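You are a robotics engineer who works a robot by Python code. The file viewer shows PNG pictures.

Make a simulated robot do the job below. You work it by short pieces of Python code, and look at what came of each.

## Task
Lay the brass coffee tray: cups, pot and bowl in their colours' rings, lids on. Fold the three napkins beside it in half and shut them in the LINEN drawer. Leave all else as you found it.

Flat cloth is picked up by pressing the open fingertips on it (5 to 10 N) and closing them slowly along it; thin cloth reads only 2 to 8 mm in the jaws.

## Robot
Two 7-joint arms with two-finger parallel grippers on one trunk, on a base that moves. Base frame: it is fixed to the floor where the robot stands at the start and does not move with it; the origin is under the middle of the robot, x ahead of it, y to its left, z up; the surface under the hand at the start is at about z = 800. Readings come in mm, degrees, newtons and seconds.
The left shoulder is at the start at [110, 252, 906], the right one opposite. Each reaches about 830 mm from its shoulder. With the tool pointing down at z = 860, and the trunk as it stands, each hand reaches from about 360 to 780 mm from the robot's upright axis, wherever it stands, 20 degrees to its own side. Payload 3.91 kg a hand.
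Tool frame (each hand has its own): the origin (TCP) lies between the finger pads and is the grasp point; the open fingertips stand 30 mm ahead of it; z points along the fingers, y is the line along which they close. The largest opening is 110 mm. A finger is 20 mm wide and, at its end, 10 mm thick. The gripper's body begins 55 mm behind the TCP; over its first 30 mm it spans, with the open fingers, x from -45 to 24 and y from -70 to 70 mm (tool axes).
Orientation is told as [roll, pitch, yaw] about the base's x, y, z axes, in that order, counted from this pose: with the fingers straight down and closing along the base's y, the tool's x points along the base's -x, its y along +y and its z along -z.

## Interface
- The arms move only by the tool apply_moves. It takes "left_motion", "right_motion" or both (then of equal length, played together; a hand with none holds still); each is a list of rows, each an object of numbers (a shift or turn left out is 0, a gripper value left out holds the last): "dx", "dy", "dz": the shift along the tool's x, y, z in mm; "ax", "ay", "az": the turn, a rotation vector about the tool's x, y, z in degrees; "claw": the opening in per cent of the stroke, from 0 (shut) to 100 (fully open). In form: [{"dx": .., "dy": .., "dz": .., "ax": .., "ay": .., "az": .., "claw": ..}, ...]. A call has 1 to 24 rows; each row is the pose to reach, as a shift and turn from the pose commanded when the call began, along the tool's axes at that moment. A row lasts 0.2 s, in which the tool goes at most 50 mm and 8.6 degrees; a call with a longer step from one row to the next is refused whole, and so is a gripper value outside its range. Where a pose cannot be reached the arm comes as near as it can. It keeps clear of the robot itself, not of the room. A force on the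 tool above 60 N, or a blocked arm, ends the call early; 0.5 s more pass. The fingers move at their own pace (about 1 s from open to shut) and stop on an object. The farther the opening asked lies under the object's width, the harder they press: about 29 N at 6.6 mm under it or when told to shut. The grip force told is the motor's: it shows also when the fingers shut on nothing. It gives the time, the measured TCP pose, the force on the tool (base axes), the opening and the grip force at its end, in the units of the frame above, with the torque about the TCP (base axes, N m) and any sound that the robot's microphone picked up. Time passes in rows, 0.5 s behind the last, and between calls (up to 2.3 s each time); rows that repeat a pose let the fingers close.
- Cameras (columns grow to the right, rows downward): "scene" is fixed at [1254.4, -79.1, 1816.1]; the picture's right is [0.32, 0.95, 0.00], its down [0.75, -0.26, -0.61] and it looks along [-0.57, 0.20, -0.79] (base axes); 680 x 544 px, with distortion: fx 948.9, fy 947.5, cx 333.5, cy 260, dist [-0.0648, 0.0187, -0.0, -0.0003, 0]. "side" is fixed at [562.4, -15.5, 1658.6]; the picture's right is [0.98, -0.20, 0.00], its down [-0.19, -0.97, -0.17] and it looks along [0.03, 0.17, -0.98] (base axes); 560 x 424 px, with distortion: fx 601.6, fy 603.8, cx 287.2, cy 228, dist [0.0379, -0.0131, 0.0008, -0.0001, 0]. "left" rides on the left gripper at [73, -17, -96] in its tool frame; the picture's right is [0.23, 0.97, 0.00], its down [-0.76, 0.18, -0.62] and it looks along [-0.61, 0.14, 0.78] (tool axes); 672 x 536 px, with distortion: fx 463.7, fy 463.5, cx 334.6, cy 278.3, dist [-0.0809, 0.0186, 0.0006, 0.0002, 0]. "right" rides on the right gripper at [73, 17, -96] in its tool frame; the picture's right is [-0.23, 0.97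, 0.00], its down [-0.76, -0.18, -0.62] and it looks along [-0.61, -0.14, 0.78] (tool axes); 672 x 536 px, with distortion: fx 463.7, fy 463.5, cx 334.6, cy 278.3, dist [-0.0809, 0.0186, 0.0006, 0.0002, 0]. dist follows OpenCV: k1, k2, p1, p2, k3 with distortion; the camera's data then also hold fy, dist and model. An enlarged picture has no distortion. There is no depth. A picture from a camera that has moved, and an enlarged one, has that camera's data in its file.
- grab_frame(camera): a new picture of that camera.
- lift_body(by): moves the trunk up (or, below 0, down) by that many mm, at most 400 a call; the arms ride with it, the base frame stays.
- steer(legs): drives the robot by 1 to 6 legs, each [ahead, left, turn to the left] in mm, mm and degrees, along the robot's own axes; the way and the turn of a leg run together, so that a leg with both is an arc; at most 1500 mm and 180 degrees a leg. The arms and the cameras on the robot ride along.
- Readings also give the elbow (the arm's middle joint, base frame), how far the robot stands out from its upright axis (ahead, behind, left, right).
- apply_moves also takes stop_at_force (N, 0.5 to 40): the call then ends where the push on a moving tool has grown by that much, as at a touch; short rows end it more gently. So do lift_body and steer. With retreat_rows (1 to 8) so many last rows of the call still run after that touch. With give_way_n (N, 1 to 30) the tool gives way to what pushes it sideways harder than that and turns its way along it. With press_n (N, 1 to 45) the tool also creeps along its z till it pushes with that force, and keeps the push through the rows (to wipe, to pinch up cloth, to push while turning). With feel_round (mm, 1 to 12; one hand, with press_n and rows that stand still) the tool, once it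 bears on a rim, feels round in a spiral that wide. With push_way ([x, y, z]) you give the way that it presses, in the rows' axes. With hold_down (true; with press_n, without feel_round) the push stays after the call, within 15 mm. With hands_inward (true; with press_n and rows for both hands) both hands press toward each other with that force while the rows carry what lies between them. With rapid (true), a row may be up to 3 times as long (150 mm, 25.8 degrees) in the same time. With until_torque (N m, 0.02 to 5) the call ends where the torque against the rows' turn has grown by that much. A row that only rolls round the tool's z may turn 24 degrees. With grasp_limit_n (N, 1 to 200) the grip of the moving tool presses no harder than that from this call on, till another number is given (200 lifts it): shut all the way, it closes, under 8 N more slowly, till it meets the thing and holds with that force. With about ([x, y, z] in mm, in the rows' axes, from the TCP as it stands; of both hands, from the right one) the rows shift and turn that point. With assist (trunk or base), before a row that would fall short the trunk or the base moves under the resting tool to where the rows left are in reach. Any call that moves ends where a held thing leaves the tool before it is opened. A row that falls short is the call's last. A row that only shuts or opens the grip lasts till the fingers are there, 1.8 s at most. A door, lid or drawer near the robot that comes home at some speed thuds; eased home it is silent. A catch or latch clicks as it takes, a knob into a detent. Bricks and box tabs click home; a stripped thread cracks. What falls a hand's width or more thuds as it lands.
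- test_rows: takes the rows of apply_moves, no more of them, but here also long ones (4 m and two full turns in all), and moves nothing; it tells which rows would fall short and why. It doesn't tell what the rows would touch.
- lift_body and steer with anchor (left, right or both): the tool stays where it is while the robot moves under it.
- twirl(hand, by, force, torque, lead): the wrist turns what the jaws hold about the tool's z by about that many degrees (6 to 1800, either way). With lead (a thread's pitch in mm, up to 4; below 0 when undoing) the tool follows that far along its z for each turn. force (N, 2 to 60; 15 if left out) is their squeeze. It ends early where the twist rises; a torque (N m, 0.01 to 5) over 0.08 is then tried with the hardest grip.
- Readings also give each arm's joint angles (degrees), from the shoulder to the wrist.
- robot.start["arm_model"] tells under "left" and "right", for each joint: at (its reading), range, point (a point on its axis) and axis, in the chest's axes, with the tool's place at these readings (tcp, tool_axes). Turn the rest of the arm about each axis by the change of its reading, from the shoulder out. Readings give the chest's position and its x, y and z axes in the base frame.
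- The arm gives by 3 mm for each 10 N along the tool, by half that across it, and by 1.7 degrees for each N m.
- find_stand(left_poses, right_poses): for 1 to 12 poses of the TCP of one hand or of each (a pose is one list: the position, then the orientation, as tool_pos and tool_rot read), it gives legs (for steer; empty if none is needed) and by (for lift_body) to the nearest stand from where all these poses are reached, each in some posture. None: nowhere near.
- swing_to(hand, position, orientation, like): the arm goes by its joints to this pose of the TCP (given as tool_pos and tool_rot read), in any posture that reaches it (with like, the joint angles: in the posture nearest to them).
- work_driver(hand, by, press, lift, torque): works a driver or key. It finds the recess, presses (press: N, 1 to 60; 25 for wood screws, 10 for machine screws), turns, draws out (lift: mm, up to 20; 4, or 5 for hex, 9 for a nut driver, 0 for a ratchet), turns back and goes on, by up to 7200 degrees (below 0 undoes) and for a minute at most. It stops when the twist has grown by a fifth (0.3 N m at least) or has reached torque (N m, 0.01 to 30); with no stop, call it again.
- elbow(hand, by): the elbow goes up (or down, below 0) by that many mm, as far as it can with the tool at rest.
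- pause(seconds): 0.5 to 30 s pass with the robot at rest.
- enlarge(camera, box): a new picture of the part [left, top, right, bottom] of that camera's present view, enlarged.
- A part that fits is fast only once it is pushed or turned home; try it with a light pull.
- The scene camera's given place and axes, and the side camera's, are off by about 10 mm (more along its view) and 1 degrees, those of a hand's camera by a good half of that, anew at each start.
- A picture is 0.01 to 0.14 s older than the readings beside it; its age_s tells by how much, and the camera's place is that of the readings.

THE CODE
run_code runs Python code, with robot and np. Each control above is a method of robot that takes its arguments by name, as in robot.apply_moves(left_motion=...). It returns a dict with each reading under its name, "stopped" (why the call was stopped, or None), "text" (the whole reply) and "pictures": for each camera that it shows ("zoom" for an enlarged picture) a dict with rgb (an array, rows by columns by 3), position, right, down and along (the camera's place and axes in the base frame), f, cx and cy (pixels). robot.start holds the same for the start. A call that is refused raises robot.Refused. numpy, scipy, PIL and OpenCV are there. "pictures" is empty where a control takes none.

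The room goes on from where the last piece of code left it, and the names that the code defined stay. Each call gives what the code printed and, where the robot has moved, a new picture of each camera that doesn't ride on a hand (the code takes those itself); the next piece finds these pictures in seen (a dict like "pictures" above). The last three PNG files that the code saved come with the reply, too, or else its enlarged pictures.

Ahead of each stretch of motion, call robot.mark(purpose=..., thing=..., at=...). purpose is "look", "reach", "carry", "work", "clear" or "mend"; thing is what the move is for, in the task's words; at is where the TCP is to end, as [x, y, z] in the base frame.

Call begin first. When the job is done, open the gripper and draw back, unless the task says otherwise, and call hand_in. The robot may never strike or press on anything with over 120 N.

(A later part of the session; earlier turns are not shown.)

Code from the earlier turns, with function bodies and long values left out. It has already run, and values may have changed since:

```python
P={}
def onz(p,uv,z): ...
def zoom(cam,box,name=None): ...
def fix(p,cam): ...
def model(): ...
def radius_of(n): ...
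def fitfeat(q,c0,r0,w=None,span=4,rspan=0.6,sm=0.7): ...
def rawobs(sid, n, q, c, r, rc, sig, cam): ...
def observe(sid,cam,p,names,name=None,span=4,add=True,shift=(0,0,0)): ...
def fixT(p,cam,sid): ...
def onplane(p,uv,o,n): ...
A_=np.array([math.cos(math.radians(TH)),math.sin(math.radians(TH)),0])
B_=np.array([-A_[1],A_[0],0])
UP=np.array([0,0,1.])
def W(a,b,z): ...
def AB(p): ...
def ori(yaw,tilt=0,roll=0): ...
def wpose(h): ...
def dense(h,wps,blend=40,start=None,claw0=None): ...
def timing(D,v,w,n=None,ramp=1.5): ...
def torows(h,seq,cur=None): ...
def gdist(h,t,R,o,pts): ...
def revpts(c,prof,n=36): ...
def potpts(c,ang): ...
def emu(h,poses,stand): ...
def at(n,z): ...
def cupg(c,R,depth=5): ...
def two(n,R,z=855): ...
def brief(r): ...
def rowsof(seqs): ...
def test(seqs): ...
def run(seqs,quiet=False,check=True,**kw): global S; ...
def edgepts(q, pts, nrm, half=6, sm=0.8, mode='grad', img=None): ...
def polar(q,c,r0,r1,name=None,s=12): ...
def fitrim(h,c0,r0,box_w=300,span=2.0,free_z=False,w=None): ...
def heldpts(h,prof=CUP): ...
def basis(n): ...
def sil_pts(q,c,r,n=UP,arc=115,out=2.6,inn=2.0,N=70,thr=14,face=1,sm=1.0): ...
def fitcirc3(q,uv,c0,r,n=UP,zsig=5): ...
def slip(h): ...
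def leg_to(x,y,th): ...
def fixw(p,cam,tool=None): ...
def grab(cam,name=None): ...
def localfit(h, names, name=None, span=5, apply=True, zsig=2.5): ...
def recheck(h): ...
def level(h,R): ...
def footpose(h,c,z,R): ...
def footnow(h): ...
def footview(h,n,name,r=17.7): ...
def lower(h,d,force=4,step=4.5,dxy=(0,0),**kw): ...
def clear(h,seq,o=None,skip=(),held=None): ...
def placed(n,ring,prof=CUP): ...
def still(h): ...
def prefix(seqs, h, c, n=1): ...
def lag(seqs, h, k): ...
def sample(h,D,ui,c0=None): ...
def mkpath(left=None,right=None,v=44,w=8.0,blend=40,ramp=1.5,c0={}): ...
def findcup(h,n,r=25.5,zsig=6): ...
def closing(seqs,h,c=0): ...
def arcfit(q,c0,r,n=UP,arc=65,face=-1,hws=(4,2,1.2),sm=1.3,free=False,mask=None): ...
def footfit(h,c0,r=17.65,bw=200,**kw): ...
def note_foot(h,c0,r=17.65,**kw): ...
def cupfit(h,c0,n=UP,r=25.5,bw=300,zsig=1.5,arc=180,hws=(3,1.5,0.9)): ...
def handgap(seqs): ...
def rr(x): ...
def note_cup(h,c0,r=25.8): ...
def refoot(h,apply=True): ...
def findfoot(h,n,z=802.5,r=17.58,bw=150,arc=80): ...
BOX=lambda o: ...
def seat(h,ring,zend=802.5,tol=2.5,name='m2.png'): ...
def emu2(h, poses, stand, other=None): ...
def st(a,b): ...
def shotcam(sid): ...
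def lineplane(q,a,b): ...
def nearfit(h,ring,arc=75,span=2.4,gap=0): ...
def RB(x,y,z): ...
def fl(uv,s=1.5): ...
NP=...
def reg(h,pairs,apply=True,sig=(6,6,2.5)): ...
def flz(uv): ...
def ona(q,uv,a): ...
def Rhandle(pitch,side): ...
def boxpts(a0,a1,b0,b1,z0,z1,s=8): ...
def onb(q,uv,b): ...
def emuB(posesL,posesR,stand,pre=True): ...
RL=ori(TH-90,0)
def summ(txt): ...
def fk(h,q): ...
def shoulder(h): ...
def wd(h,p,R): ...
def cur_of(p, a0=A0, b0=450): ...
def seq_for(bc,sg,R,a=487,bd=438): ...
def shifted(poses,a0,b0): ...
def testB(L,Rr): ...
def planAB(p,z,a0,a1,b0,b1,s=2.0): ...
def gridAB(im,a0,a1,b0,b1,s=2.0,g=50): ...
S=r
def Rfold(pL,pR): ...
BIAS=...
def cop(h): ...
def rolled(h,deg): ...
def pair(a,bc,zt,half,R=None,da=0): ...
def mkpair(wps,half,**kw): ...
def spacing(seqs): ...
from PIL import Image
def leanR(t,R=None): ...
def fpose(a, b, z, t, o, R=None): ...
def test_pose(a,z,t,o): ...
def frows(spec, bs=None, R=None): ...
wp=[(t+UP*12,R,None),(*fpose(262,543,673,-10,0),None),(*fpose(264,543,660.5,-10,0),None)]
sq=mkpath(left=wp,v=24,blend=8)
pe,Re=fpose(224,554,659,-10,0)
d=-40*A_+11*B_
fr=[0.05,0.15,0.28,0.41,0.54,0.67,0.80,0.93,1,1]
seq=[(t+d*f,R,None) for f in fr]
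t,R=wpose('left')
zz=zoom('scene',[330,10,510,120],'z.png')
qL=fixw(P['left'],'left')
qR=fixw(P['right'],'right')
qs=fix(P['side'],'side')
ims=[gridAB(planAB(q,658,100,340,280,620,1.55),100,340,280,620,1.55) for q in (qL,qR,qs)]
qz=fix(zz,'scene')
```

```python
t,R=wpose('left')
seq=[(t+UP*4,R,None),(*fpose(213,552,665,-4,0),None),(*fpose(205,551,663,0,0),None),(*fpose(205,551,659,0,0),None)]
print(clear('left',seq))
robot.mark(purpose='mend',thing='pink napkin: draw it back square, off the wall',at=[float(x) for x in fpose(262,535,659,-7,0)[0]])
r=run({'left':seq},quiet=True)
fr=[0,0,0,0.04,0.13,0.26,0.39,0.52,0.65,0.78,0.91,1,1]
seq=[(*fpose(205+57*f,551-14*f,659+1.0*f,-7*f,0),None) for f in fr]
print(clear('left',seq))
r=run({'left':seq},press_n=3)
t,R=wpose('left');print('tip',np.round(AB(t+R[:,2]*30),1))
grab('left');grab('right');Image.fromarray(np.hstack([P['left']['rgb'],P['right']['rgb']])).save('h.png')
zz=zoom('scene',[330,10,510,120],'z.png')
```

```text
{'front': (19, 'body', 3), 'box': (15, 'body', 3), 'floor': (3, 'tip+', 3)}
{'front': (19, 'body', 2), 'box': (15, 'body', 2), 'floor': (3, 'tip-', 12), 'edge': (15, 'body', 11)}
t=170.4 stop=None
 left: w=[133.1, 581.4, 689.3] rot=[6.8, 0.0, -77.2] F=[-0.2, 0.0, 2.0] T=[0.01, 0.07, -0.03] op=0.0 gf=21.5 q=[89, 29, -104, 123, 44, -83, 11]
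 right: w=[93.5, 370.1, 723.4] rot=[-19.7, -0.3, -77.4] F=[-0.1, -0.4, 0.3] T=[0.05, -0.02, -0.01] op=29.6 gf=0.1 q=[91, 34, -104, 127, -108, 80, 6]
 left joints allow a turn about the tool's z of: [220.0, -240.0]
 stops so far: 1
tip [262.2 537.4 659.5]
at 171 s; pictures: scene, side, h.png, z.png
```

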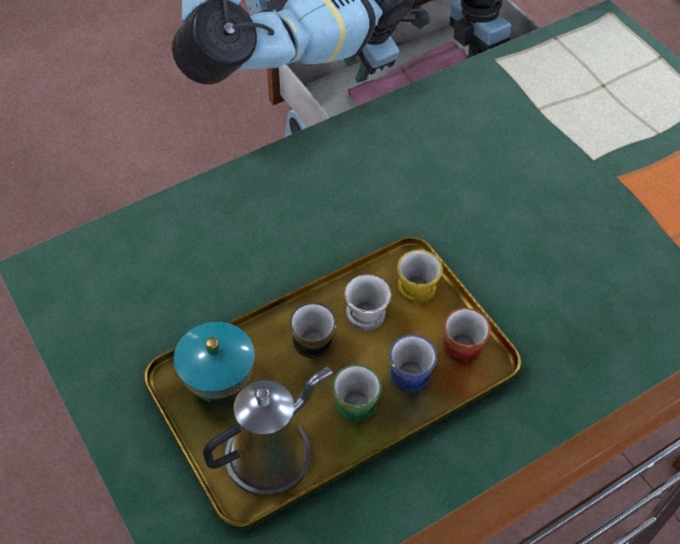

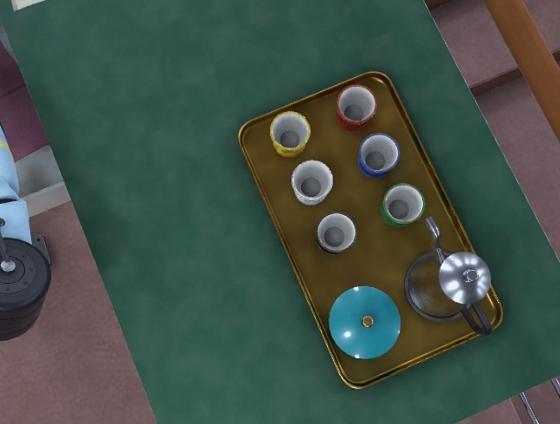

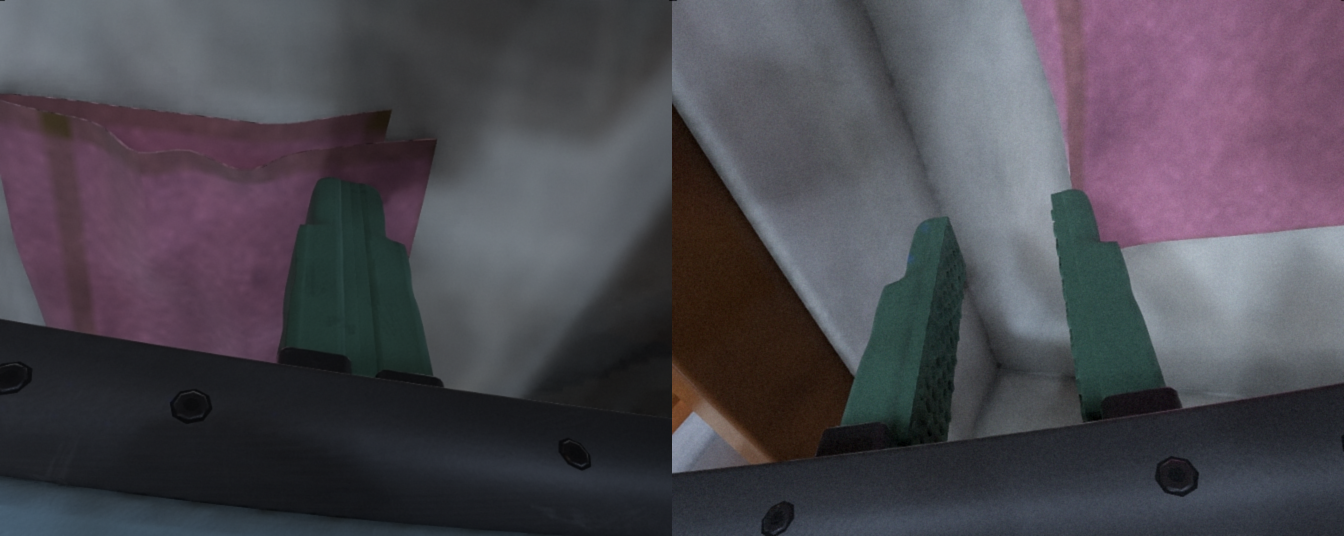

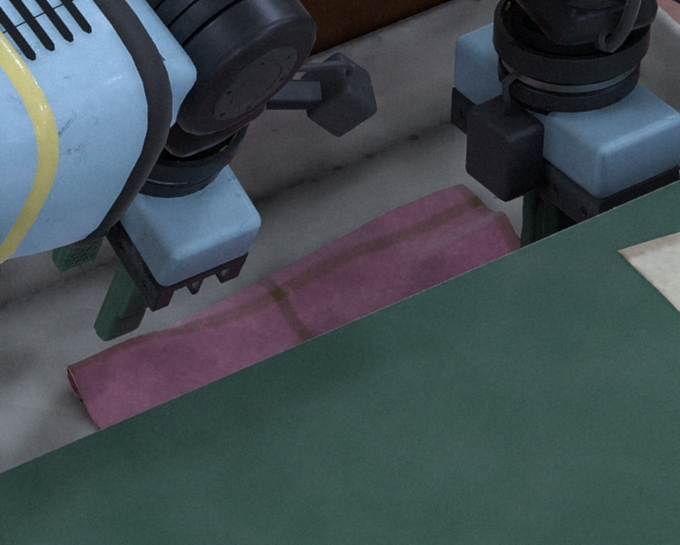

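```python
t,R=wpose('left')
Lp=[(t+UP*25-A_*4,R,None),(W(248,545,790),RL,30),(W(262,560,850),RL,50)]
tR,RR_=wpose('right')
Rp=[(W(205,342,752),leanR(14),30),(W(232,352,805),leanR(4),40),(W(262,368,850),RL,50)]
sq=mkpath(left=Lp,right=Rp,v=36,blend=25,c0={'left':0,'right':30})
print(len(sq['left']),spacing(sq),handgap(sq))
for h in sq: print(h,clear(h,sq[h]),[int(wd(h,p,R)) for p,R,c in sq[h]])
robot.mark(purpose='clear',thing='pink napkin',at=[float(x) for x in Lp[-1][0]])
r=run(sq)
grab('left');grab('right');Image.fromarray(np.hstack([P['left']['rgb'],P['right']['rgb']])).save('h.png')
qL=fixw(P['left'],'left');qR=fixw(P['right'],'right')
ims=[gridAB(planAB(q,658,100,340,280,620,2.2),100,340,280,620,2.2) for q in (qL,qR)]
Image.fromarray(np.hstack(ims)).save('m1.png')
```

```text
7 [213.5, 205.2, 199.7, 195.8, 193.8, 192.4, 192.0] [39, 40, 39, 37, 36, 35, 35]
left {'edge': (15, 'body', 0), 'floor': (12, 'tip-', 0)} [351, 334, 321, 312, 303, 297, 296]
right {'front': (33, 'tip-', 0), 'box': (25, 'tip-', 0), 'floor': (37, 'tip+', 0)} [336, 330, 318, 307, 305, 310, 312]
t=172.3 stop=None
 left: w=[129.9, 603.7, 850.1] rot=[0.4, -0.1, -77.4] F=[0.5, 0.0, 0.3] T=[0.0, 0.06, -0.02] op=49.9 gf=0.2 q=[104, 35, -88, 136, 76, -95, 11]
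 right: w=[174.4, 416.4, 850.4] rot=[-0.3, 0.1, -77.5] F=[-0.4, -0.1, 0.1] T=[-0.01, -0.04, 0.0] op=48.6 gf=0.0 q=[108, 30, -93, 133, -103, 90, 14]
 left joints allow a turn about the tool's z of: [180.0, -160.0]
 right joints allow a turn about the tool's z of: [160.0, -190.0]
 stops so far: 1
at 172 s; pictures: scene, side, h.png, m1.png
```

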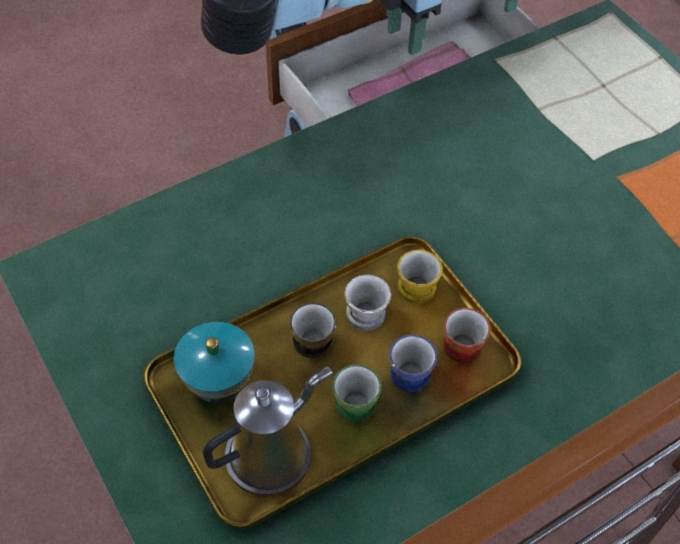

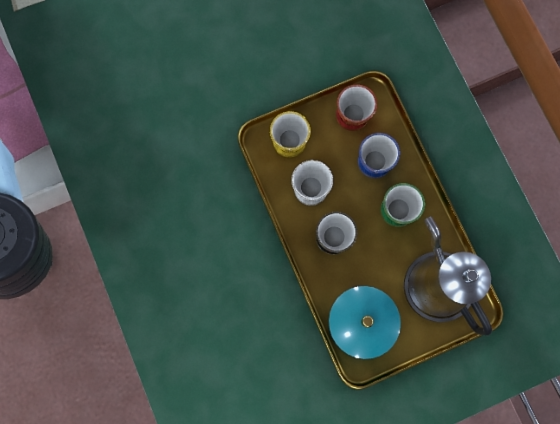

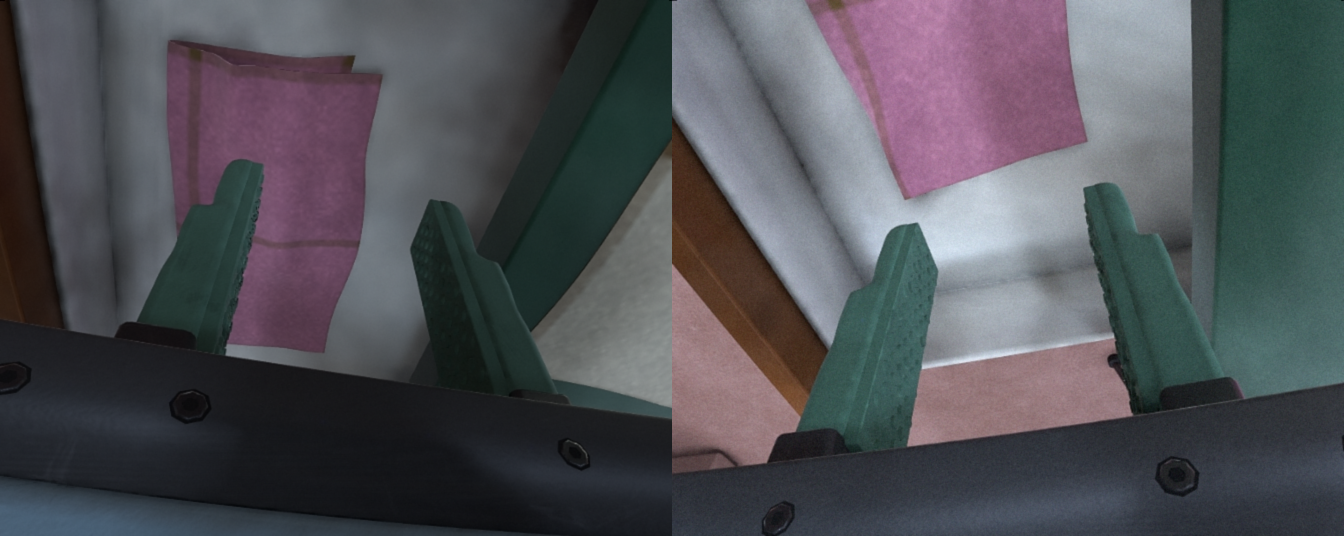

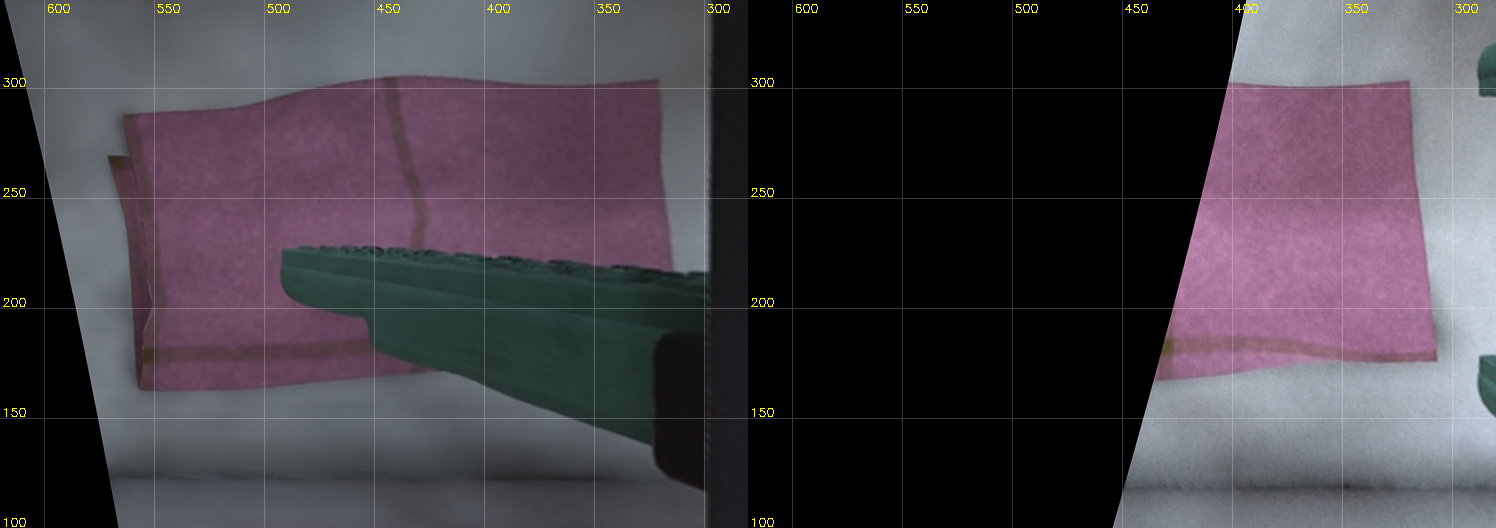

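```python
zz=zoom('scene',[470,0,680,180]);qz=fix(zz,'scene')
Image.fromarray(gridAB(planAB(qz,804,330,700,430,760,2.4),330,700,430,760,2.4)).save('m2.png')
pL=W(487.5,689,880);pR=W(482.5,493,880);Rf=Rfold(pL,pR)
Lp=[(W(330,610,880),RL,60),(pL,Rf,70)];Rp=[(W(330,414,880),RL,60),(pR,Rf,70)]
sq=mkpath(left=Lp,right=Rp,v=42,blend=40,c0={'left':50,'right':50})
print(len(sq['left']),spacing(sq),handgap(sq),test(sq))
print(testB((pL-UP*48,Rf),(pR-UP*48,Rf)) if False else test({'left':[(pL-UP*48,Rf,None)],'right':[(pR-UP*48,Rf,None)]}))
print(NP.keys() if isinstance(NP,dict) else NP)
```

```text
8 [193.0, 194.2, 195.3, 195.7, 195.8, 195.9, 196.0, 196.1] [36, 37, 38, 39, 39, 39, 39, 39] every row is in reach
every row is in reach
dict_keys(['pink', 'white'])
at 172 s; pictures: scene, side, m2.png
```

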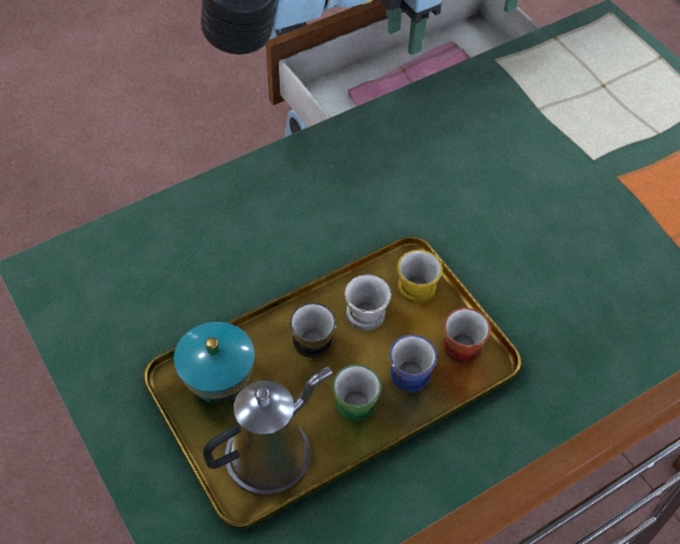

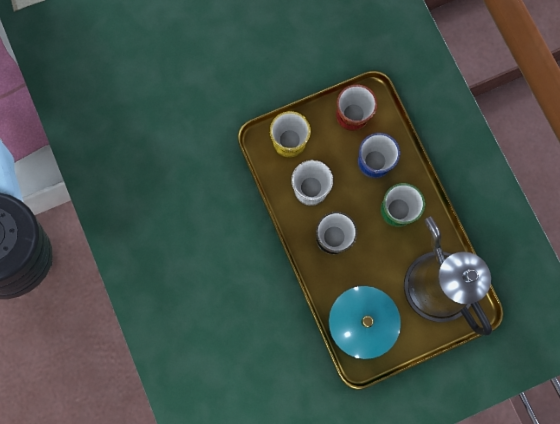

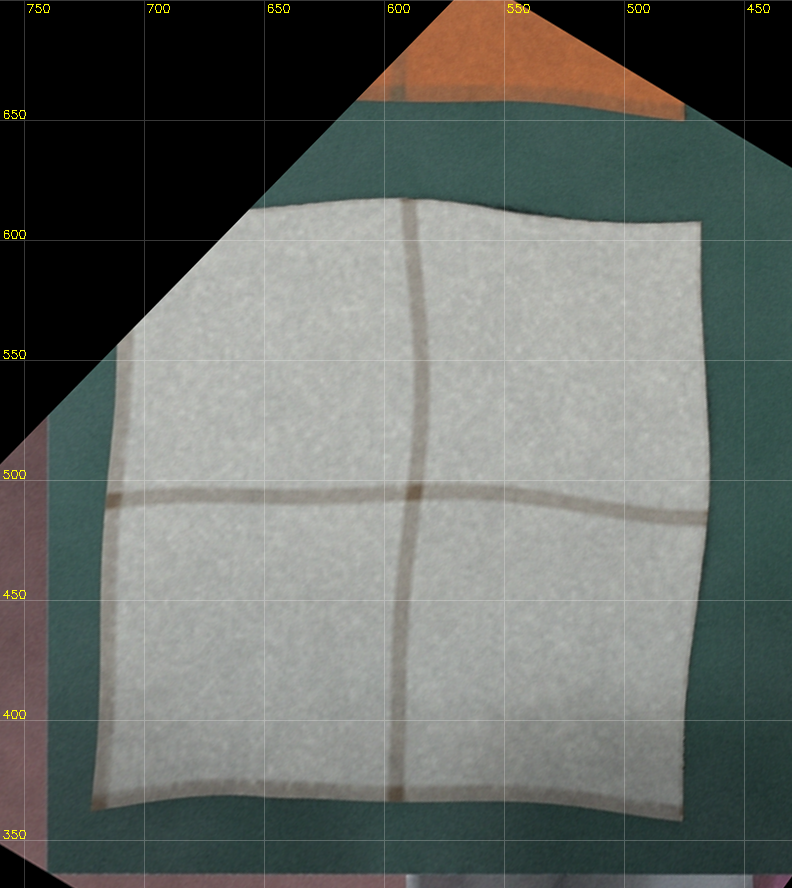

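```python
pL=W(490,689,868);pR=W(483,493,868);Rf=Rfold(pL,pR)
Lp=[(W(330,608,876),RL,60),(pL,Rf,70)];Rp=[(W(330,412,876),RL,60),(pR,Rf,70)]
sq=mkpath(left=Lp,right=Rp,v=42,blend=40,c0={'left':50,'right':50})
for h in sq: print(h,clear(h,sq[h]))
robot.mark(purpose='reach',thing='white napkin',at=[float(x) for x in pL-UP*35])
r=run(sq)
grab('left');grab('right');Image.fromarray(np.hstack([P['left']['rgb'],P['right']['rgb']])).save('h.png')
qL=fixw(P['left'],'left');qR=fixw(P['right'],'right')
ims=[gridAB(planAB(q,804,330,650,430,760,2.3),330,650,430,760,2.3) for q in (qL,qR)]
Image.fromarray(np.hstack(ims)).save('m1.png')
```

```text
left {'edge': (33, 'tip+', 1)}
right {'edge': (33, 'tip+', 1)}
t=174.4 stop=None
 left: w=[325.4, 781.9, 867.2] rot=[-0.1, 0.0, -78.9] F=[0.4, 0.2, 0.0] T=[-0.04, 0.06, -0.02] op=69.9 gf=0.1 q=[109, 43, -83, 93, 83, -91, -42]
 right: w=[361.1, 588.1, 869.0] rot=[0.2, 0.1, -78.9] F=[-0.6, -0.1, 0.1] T=[-0.01, -0.07, -0.01] op=69.7 gf=0.0 q=[112, 2, -88, 70, -98, 89, -20]
 left joints allow a turn about the tool's z of: [130.0, -210.0]
 right joints allow a turn about the tool's z of: [190.0, -150.0]
 stops so far: 1
at 174 s; pictures: scene, side, h.png, m1.png
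```

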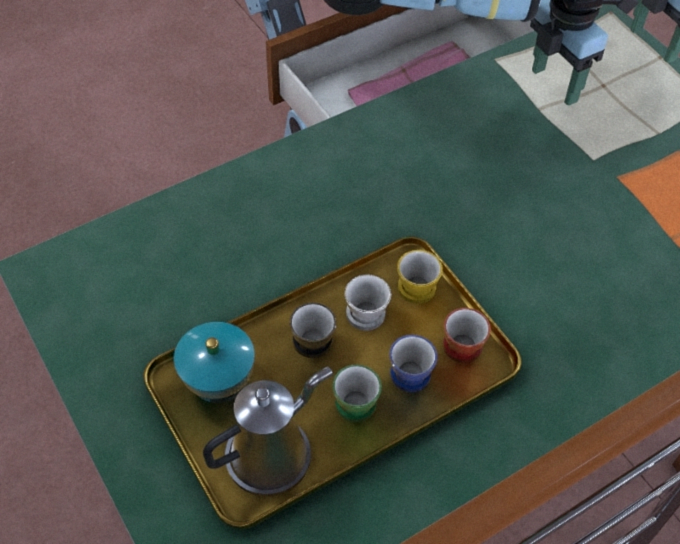

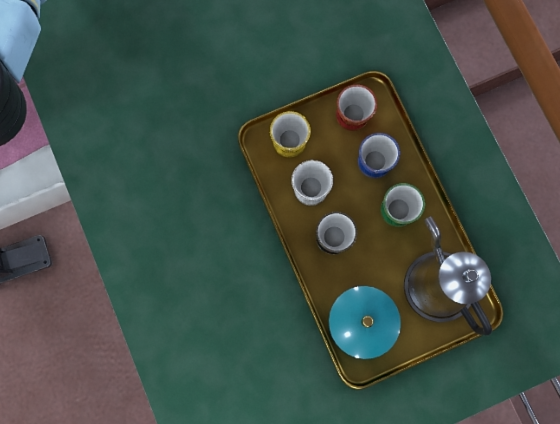

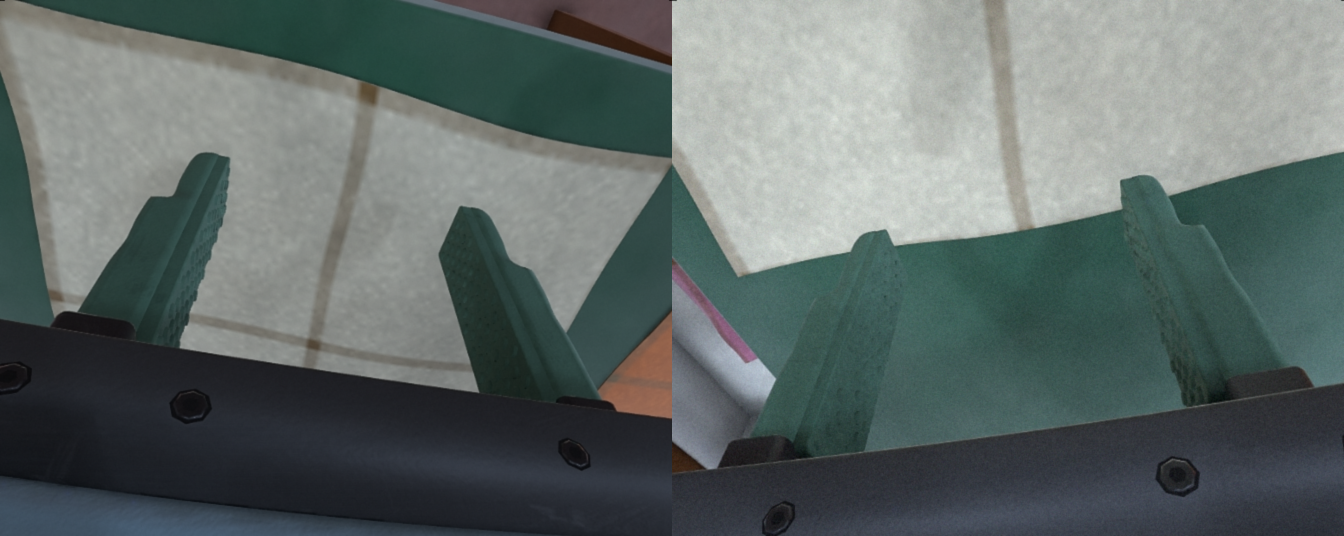

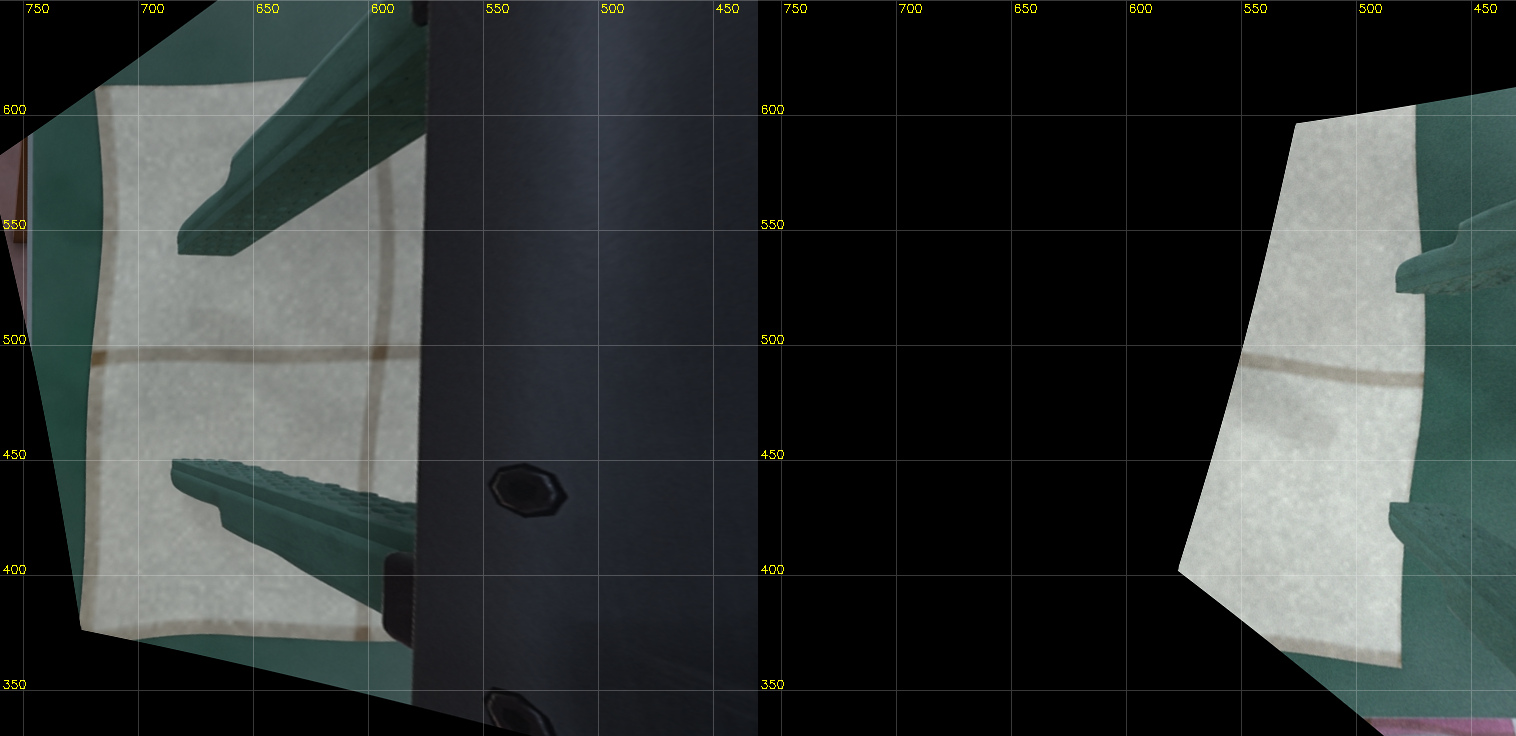

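```python
pL=W(493,692,836);pR=W(484,498,836);Rf=Rfold(pL,pR)
RfL=leanR(0.3,Rf);RfR=leanR(0.3,Rf)
sq=mkpath(left=[(pL+UP*10,RfL,70),(pL,RfL,70)],right=[(pR+UP*10,RfR,70),(pR,RfR,70)],v=14,blend=5,c0={'left':70,'right':70})
print(len(sq['left']))
r=run(sq)
for h in('left','right'): BIAS[h]=(np.array(S[h+'_force']),np.array(S[h+'_ft_torque']))
r=run({h:[still(h)]*5 for h in('left','right')},press_n=9)
for h in('left','right'): print(h,np.round(AB(wpose(h)[0]),1),cop(h))
```

```text
4
t=175.5 stop=None
 left: w=[327.2, 783.5, 835.7] rot=[-0.2, 0.0, -79.9] F=[0.8, -0.3, 0.1] T=[0.06, 0.09, -0.02] op=69.9 gf=0.0 q=[106, 42, -84, 91, 80, -88, -44]
 right: w=[362.3, 593.1, 835.3] rot=[-0.2, 0.0, -80.1] F=[-0.4, 0.0, 0.4] T=[-0.01, -0.05, 0.0] op=69.7 gf=0.2 q=[109, 0, -90, 66, -99, 86, -21]
 left joints allow a turn about the tool's z of: [120.0, -220.0]
 right joints allow a turn about the tool's z of: [190.0, -150.0]
 stops so far: 1
t=176.7 stop=None
 left: w=[327.0, 783.4, 831.9] rot=[0.3, 0.1, -79.8] F=[-1.8, 0.3, 9.6] T=[0.13, -0.04, 0.02] op=69.7 gf=0.0 q=[106, 42, -84, 91, 80, -87, -44]
 right: w=[361.8, 593.3, 832.8] rot=[-0.3, -0.1, -80.1] F=[1.3, -0.3, 7.8] T=[-0.09, -0.03, 0.02] op=69.7 gf=0.0 q=[109, 0, -90, 66, -99, 86, -21]
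 left_mean force: [-0.59, 0.29, 6.14]
 right_mean force: [0.52, -0.2, 7.14]
 left joints allow a turn about the tool's z of: [120.0, -220.0]
 right joints allow a turn about the tool's z of: [210.0, -150.0]
 stops so far: 1
left [492.5 691.5 831.9] (9.5, [23.0, 0.0])
right [484.2 498.4 832.8] (7.4, [-11.0, -7.0])
at 177 s; pictures: scene, side
```

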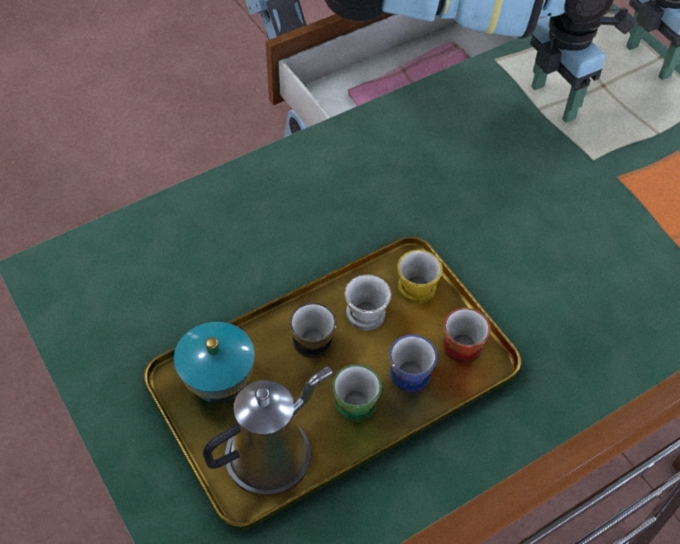

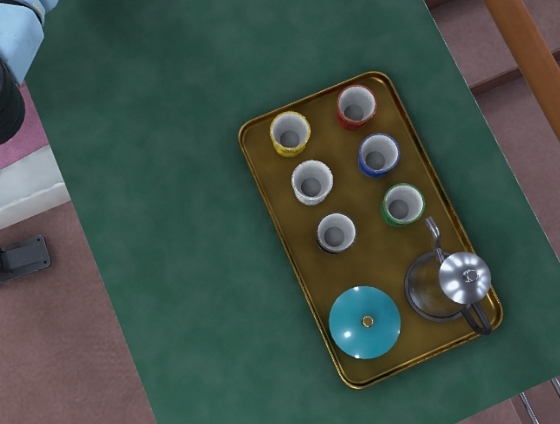

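```python
robot.mark(purpose='work',thing='white napkin: pinch up its middle line',at=[float(x) for x in wpose('left')[0]])
r=run({'left':[rolled('left',-0.6)]*4,'right':[rolled('right',0.3)]*4},press_n=9.5)
for h in('left','right'): print(h,np.round(AB(wpose(h)[0]),1),cop(h))
```

```text
t=177.7 stop=None
 left: w=[326.9, 783.4, 831.9] rot=[0.4, 0.2, -79.8] F=[-1.1, 1.0, 9.8] T=[0.04, 0.14, -0.01] op=69.7 gf=0.0 q=[106, 42, -84, 92, 80, -87, -44]
 right: w=[361.8, 593.3, 832.8] rot=[-0.3, -0.1, -80.1] F=[1.0, -0.3, 8.2] T=[-0.11, 0.03, 0.02] op=69.7 gf=0.0 q=[109, 0, -90, 66, -99, 86, -21]
 left_mean force: [-0.78, 0.62, 9.64]
 right_mean force: [0.9, -0.17, 9.5]
 left joints allow a turn about the tool's z of: [130.0, -220.0]
 right joints allow a turn about the tool's z of: [210.0, -150.0]
 stops so far: 1
left [492.4 691.5 831.9] (9.7, [-1.0, -6.0])
right [484.2 498.4 832.8] (7.8, [-18.0, -8.0])
at 178 s; pictures: scene, side
```

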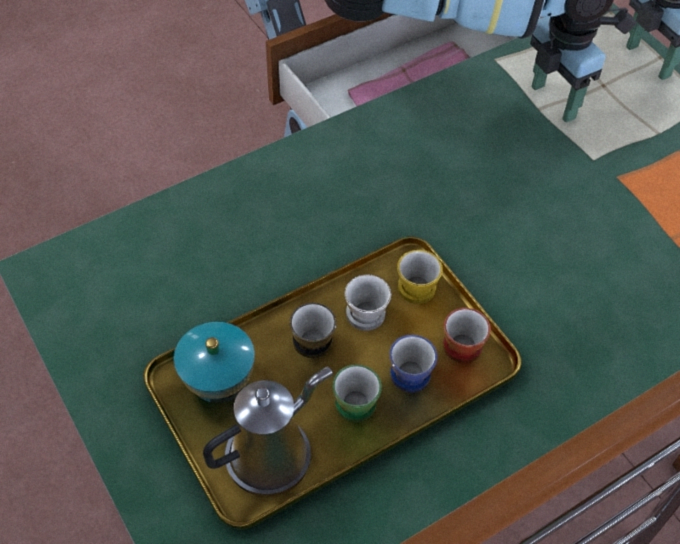

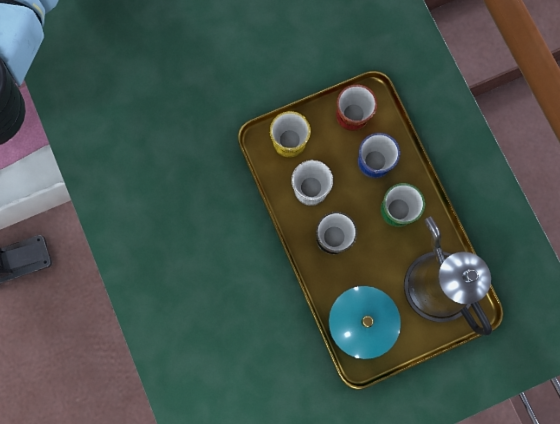

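```python
print(torows('right',[rolled('right',0.3)]), torows('left',[rolled('left',0.3)]))
print(BIAS['right'],S['right_ft_torque'],S['right_force'])
r=robot.grab_frame(camera='right');print({k:r[k] for k in r if 'force' in k or 'torque' in k})
```

```text
[{'dx': 0.007949015908757273, 'dy': 0.15687748326114595, 'dz': 0.0004112316786673292, 'ax': 0.29961535081440116, 'ay': -0.015180412000284733, 'az': -0.0004434499576219281}] [{'dx': 0.007127916873923241, 'dy': 0.15691631633996725, 'dz': 0.00041122844404209994, 'ax': 0.2996893451160439, 'ay': -0.013615868017510616, 'az': 0.0009510846684118269}]
(array([-0.4,  0. ,  0.4]), array([-0. , -0.1,  0. ])) [-0.11, 0.03, 0.02] [1.0, -0.3, 8.2]
{}
at 178 s; pictures: none, as the robot has not moved
```

```python
r=run({'left':[still('left')]*4,'right':[rolled('right',0.5)]*4},press_n=9.5)
for h in('left','right'): print(h,np.round(AB(wpose(h)[0]),1),cop(h))
```

```text
t=178.7 stop=None
 left: w=[326.9, 783.3, 831.9] rot=[0.4, 0.2, -79.8] F=[-0.1, 1.1, 8.5] T=[0.05, 0.18, -0.02] op=69.7 gf=0.0 q=[106, 42, -84, 92, 80, -87, -44]
 right: w=[361.9, 593.5, 832.7] rot=[-0.4, -0.3, -80.2] F=[-1.2, -1.8, 10.2] T=[-0.1, -0.27, -0.01] op=69.7 gf=0.1 q=[109, 0, -90, 65, -99, 86, -21]
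 left_mean force: [-0.33, 0.79, 9.37]
 right_mean force: [-0.44, -1.25, 9.29]
 left joints allow a turn about the tool's z of: [130.0, -220.0]
 right joints allow a turn about the tool's z of: [200.0, -150.0]
 stops so far: 1
left [492.3 691.4 831.9] (8.4, [-9.0, -4.0])
right [484.4 498.6 832.7] (9.8, [23.0, -9.0])
at 179 s; pictures: scene, side
```

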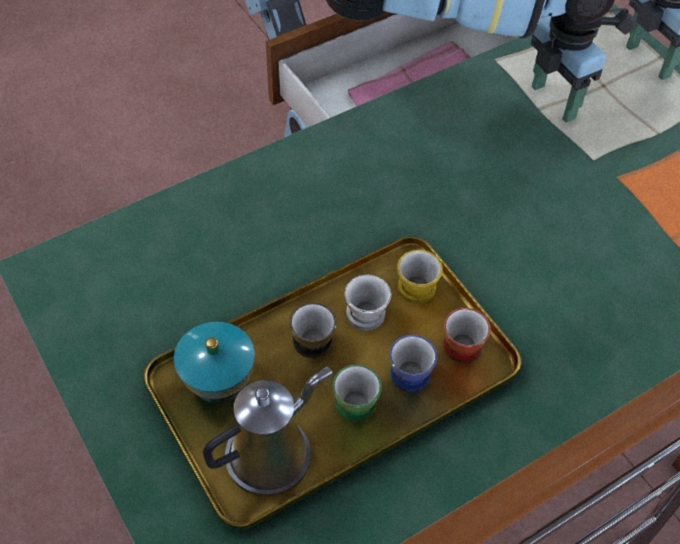

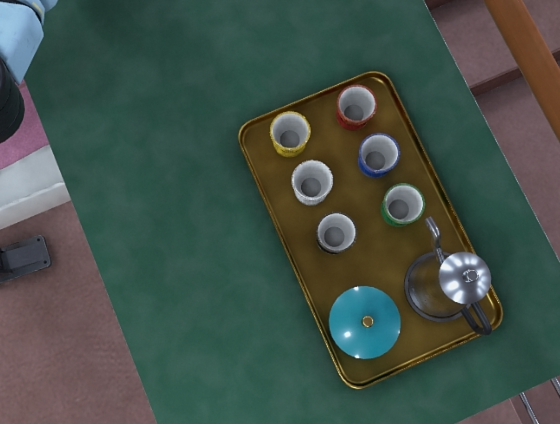

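```python
l=still('left');q=rolled('right',-0.45)
sq={'left':[l,l,(l[0],l[1],55)],'right':[q,q,(q[0],q[1],55)]}
r=run(sq,press_n=9.5)
for h in('left','right'): print(h,np.round(AB(wpose(h)[0]),1),cop(h))
def look2(z=804,box=(330,650,430,760),s=2.3):
    global qL,qR
    grab('left');grab('right');Image.fromarray(np.hstack([P['left']['rgb'],P['right']['rgb']])).save('h.png')
    qL=fixw(P['left'],'left');qR=fixw(P['right'],'right')
    ims=[gridAB(planAB(q,z,*box,s),*box,s) for q in (qL,qR)]
    Image.fromarray(np.hstack(ims)).save('m1.png')
look2()
```

```text
t=179.9 stop=None
 left: w=[326.5, 782.9, 831.9] rot=[0.4, 0.2, -79.8] F=[-1.1, 0.3, 9.7] T=[0.03, 0.21, -0.02] op=56.2 gf=3.2 q=[106, 42, -84, 92, 80, -87, -43]
 right: w=[362.3, 593.7, 832.7] rot=[-0.4, -0.1, -80.2] F=[0.5, -0.4, 9.6] T=[-0.1, -0.18, 0.0] op=52.8 gf=3.1 q=[109, 0, -90, 65, -99, 86, -21]
 left_mean force: [-0.86, 0.39, 9.35]
 right_mean force: [0.1, -0.62, 9.37]
 left joints allow a turn about the tool's z of: [130.0, -220.0]
 right joints allow a turn about the tool's z of: [210.0, -150.0]
 stops so far: 1
left [491.9 691.1 831.9] (9.6, [-8.0, -3.0])
right [484.8 498.7 832.7] (9.2, [9.0, -11.0])
at 180 s; pictures: scene, side, h.png, m1.png
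```

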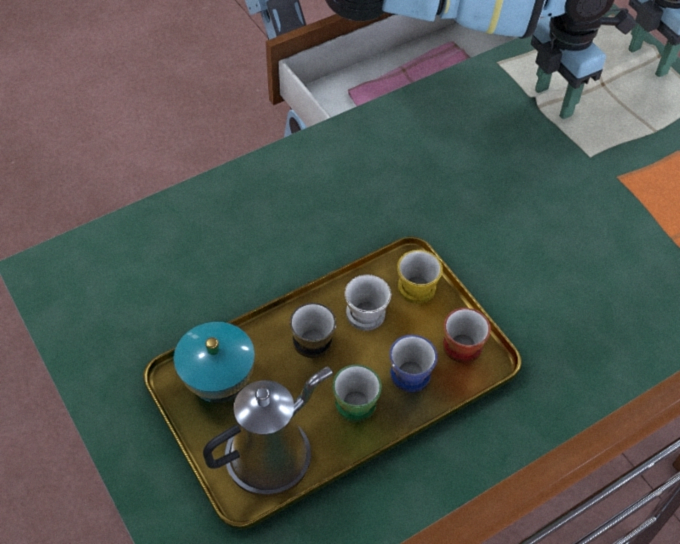

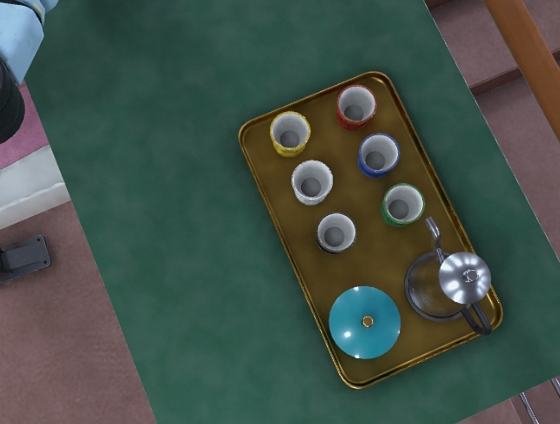

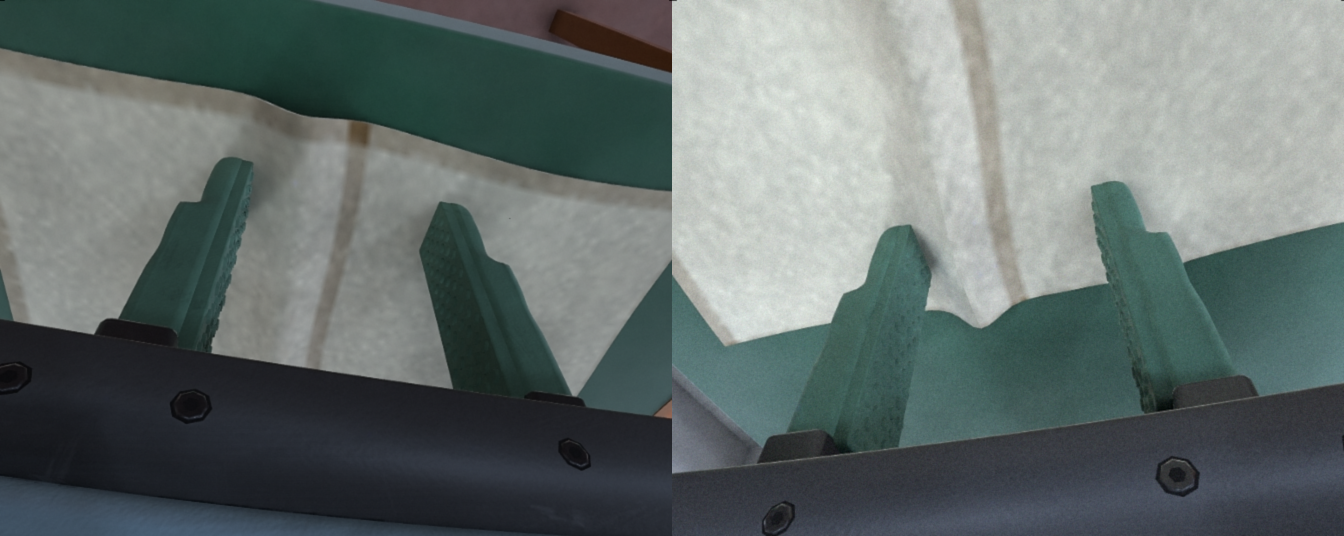

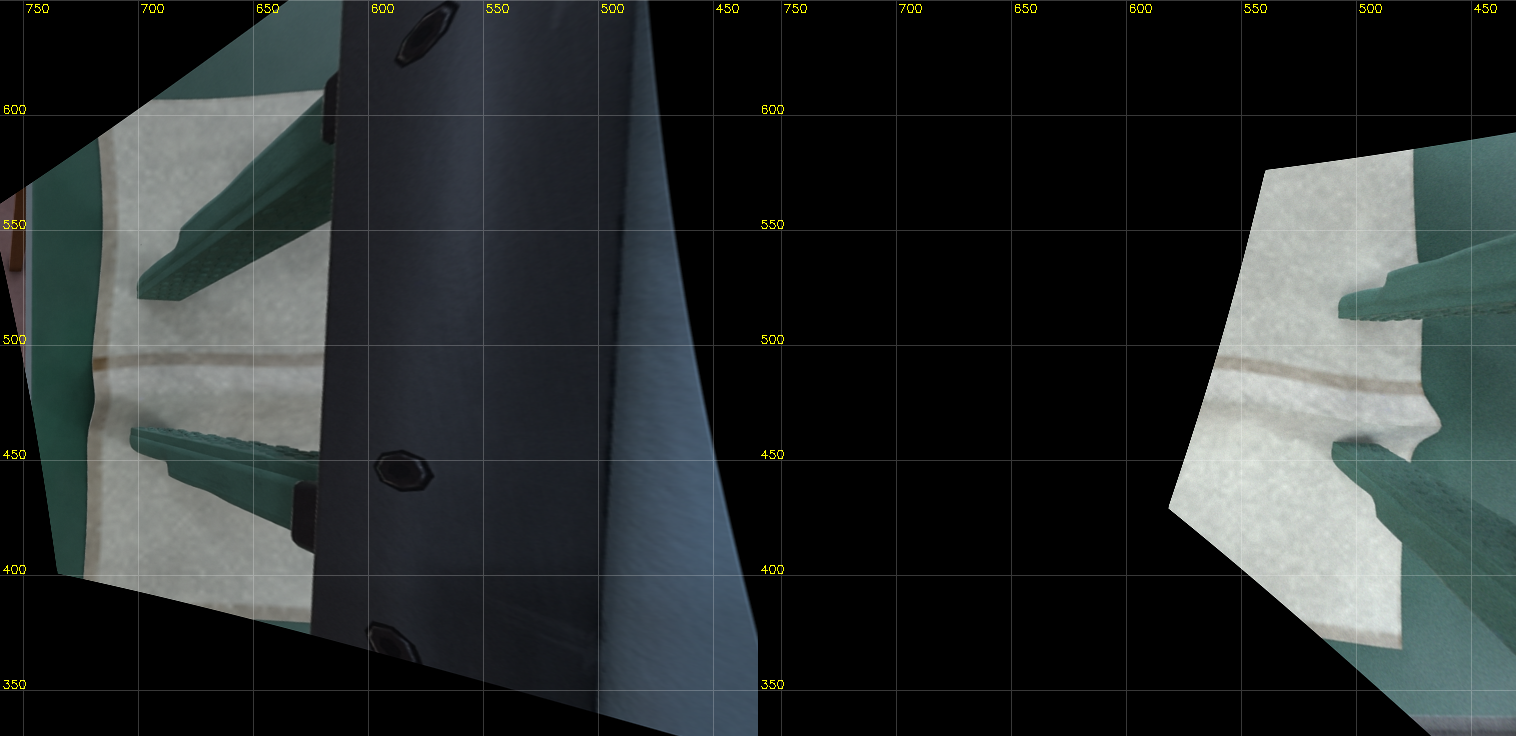

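```python
sq={h:[(*wpose(h),c) for c in(42,30)] for h in('left','right')}
r=run(sq,press_n=9)
for h in('left','right'): print(h,np.round(AB(wpose(h)[0]),1),cop(h))
look2()
```

```text
t=181.8 stop=stopped in row 2 (left hand): the held thing left the tool; the commanded pose is now the measured one
 left: w=[326.8, 783.7, 832.1] rot=[0.4, 0.0, -79.9] F=[0.4, -0.4, 1.4] T=[0.04, 0.13, 0.0] op=28.9 gf=0.1 q=[106, 42, -84, 92, 80, -87, -44]
 right: w=[362.3, 594.3, 833.0] rot=[-0.4, -0.1, -80.3] F=[-0.8, -0.4, 2.0] T=[-0.06, -0.05, -0.02] op=29.1 gf=0.0 q=[109, 0, -90, 65, -99, 86, -21]
 left_mean force: [-1.23, -0.64, 9.2]
 right_mean force: [-0.08, -0.33, 9.11]
 left joints allow a turn about the tool's z of: [130.0, -220.0]
 right joints allow a turn about the tool's z of: [210.0, -150.0]
 stops so far: 1
left [492.3 691.8 832.1] (1.3, [-24.0, -8.0])
right [485.  499.3 833. ] (1.6, [2.0, -25.0])
at 182 s; pictures: scene, side, h.png, m1.png
```

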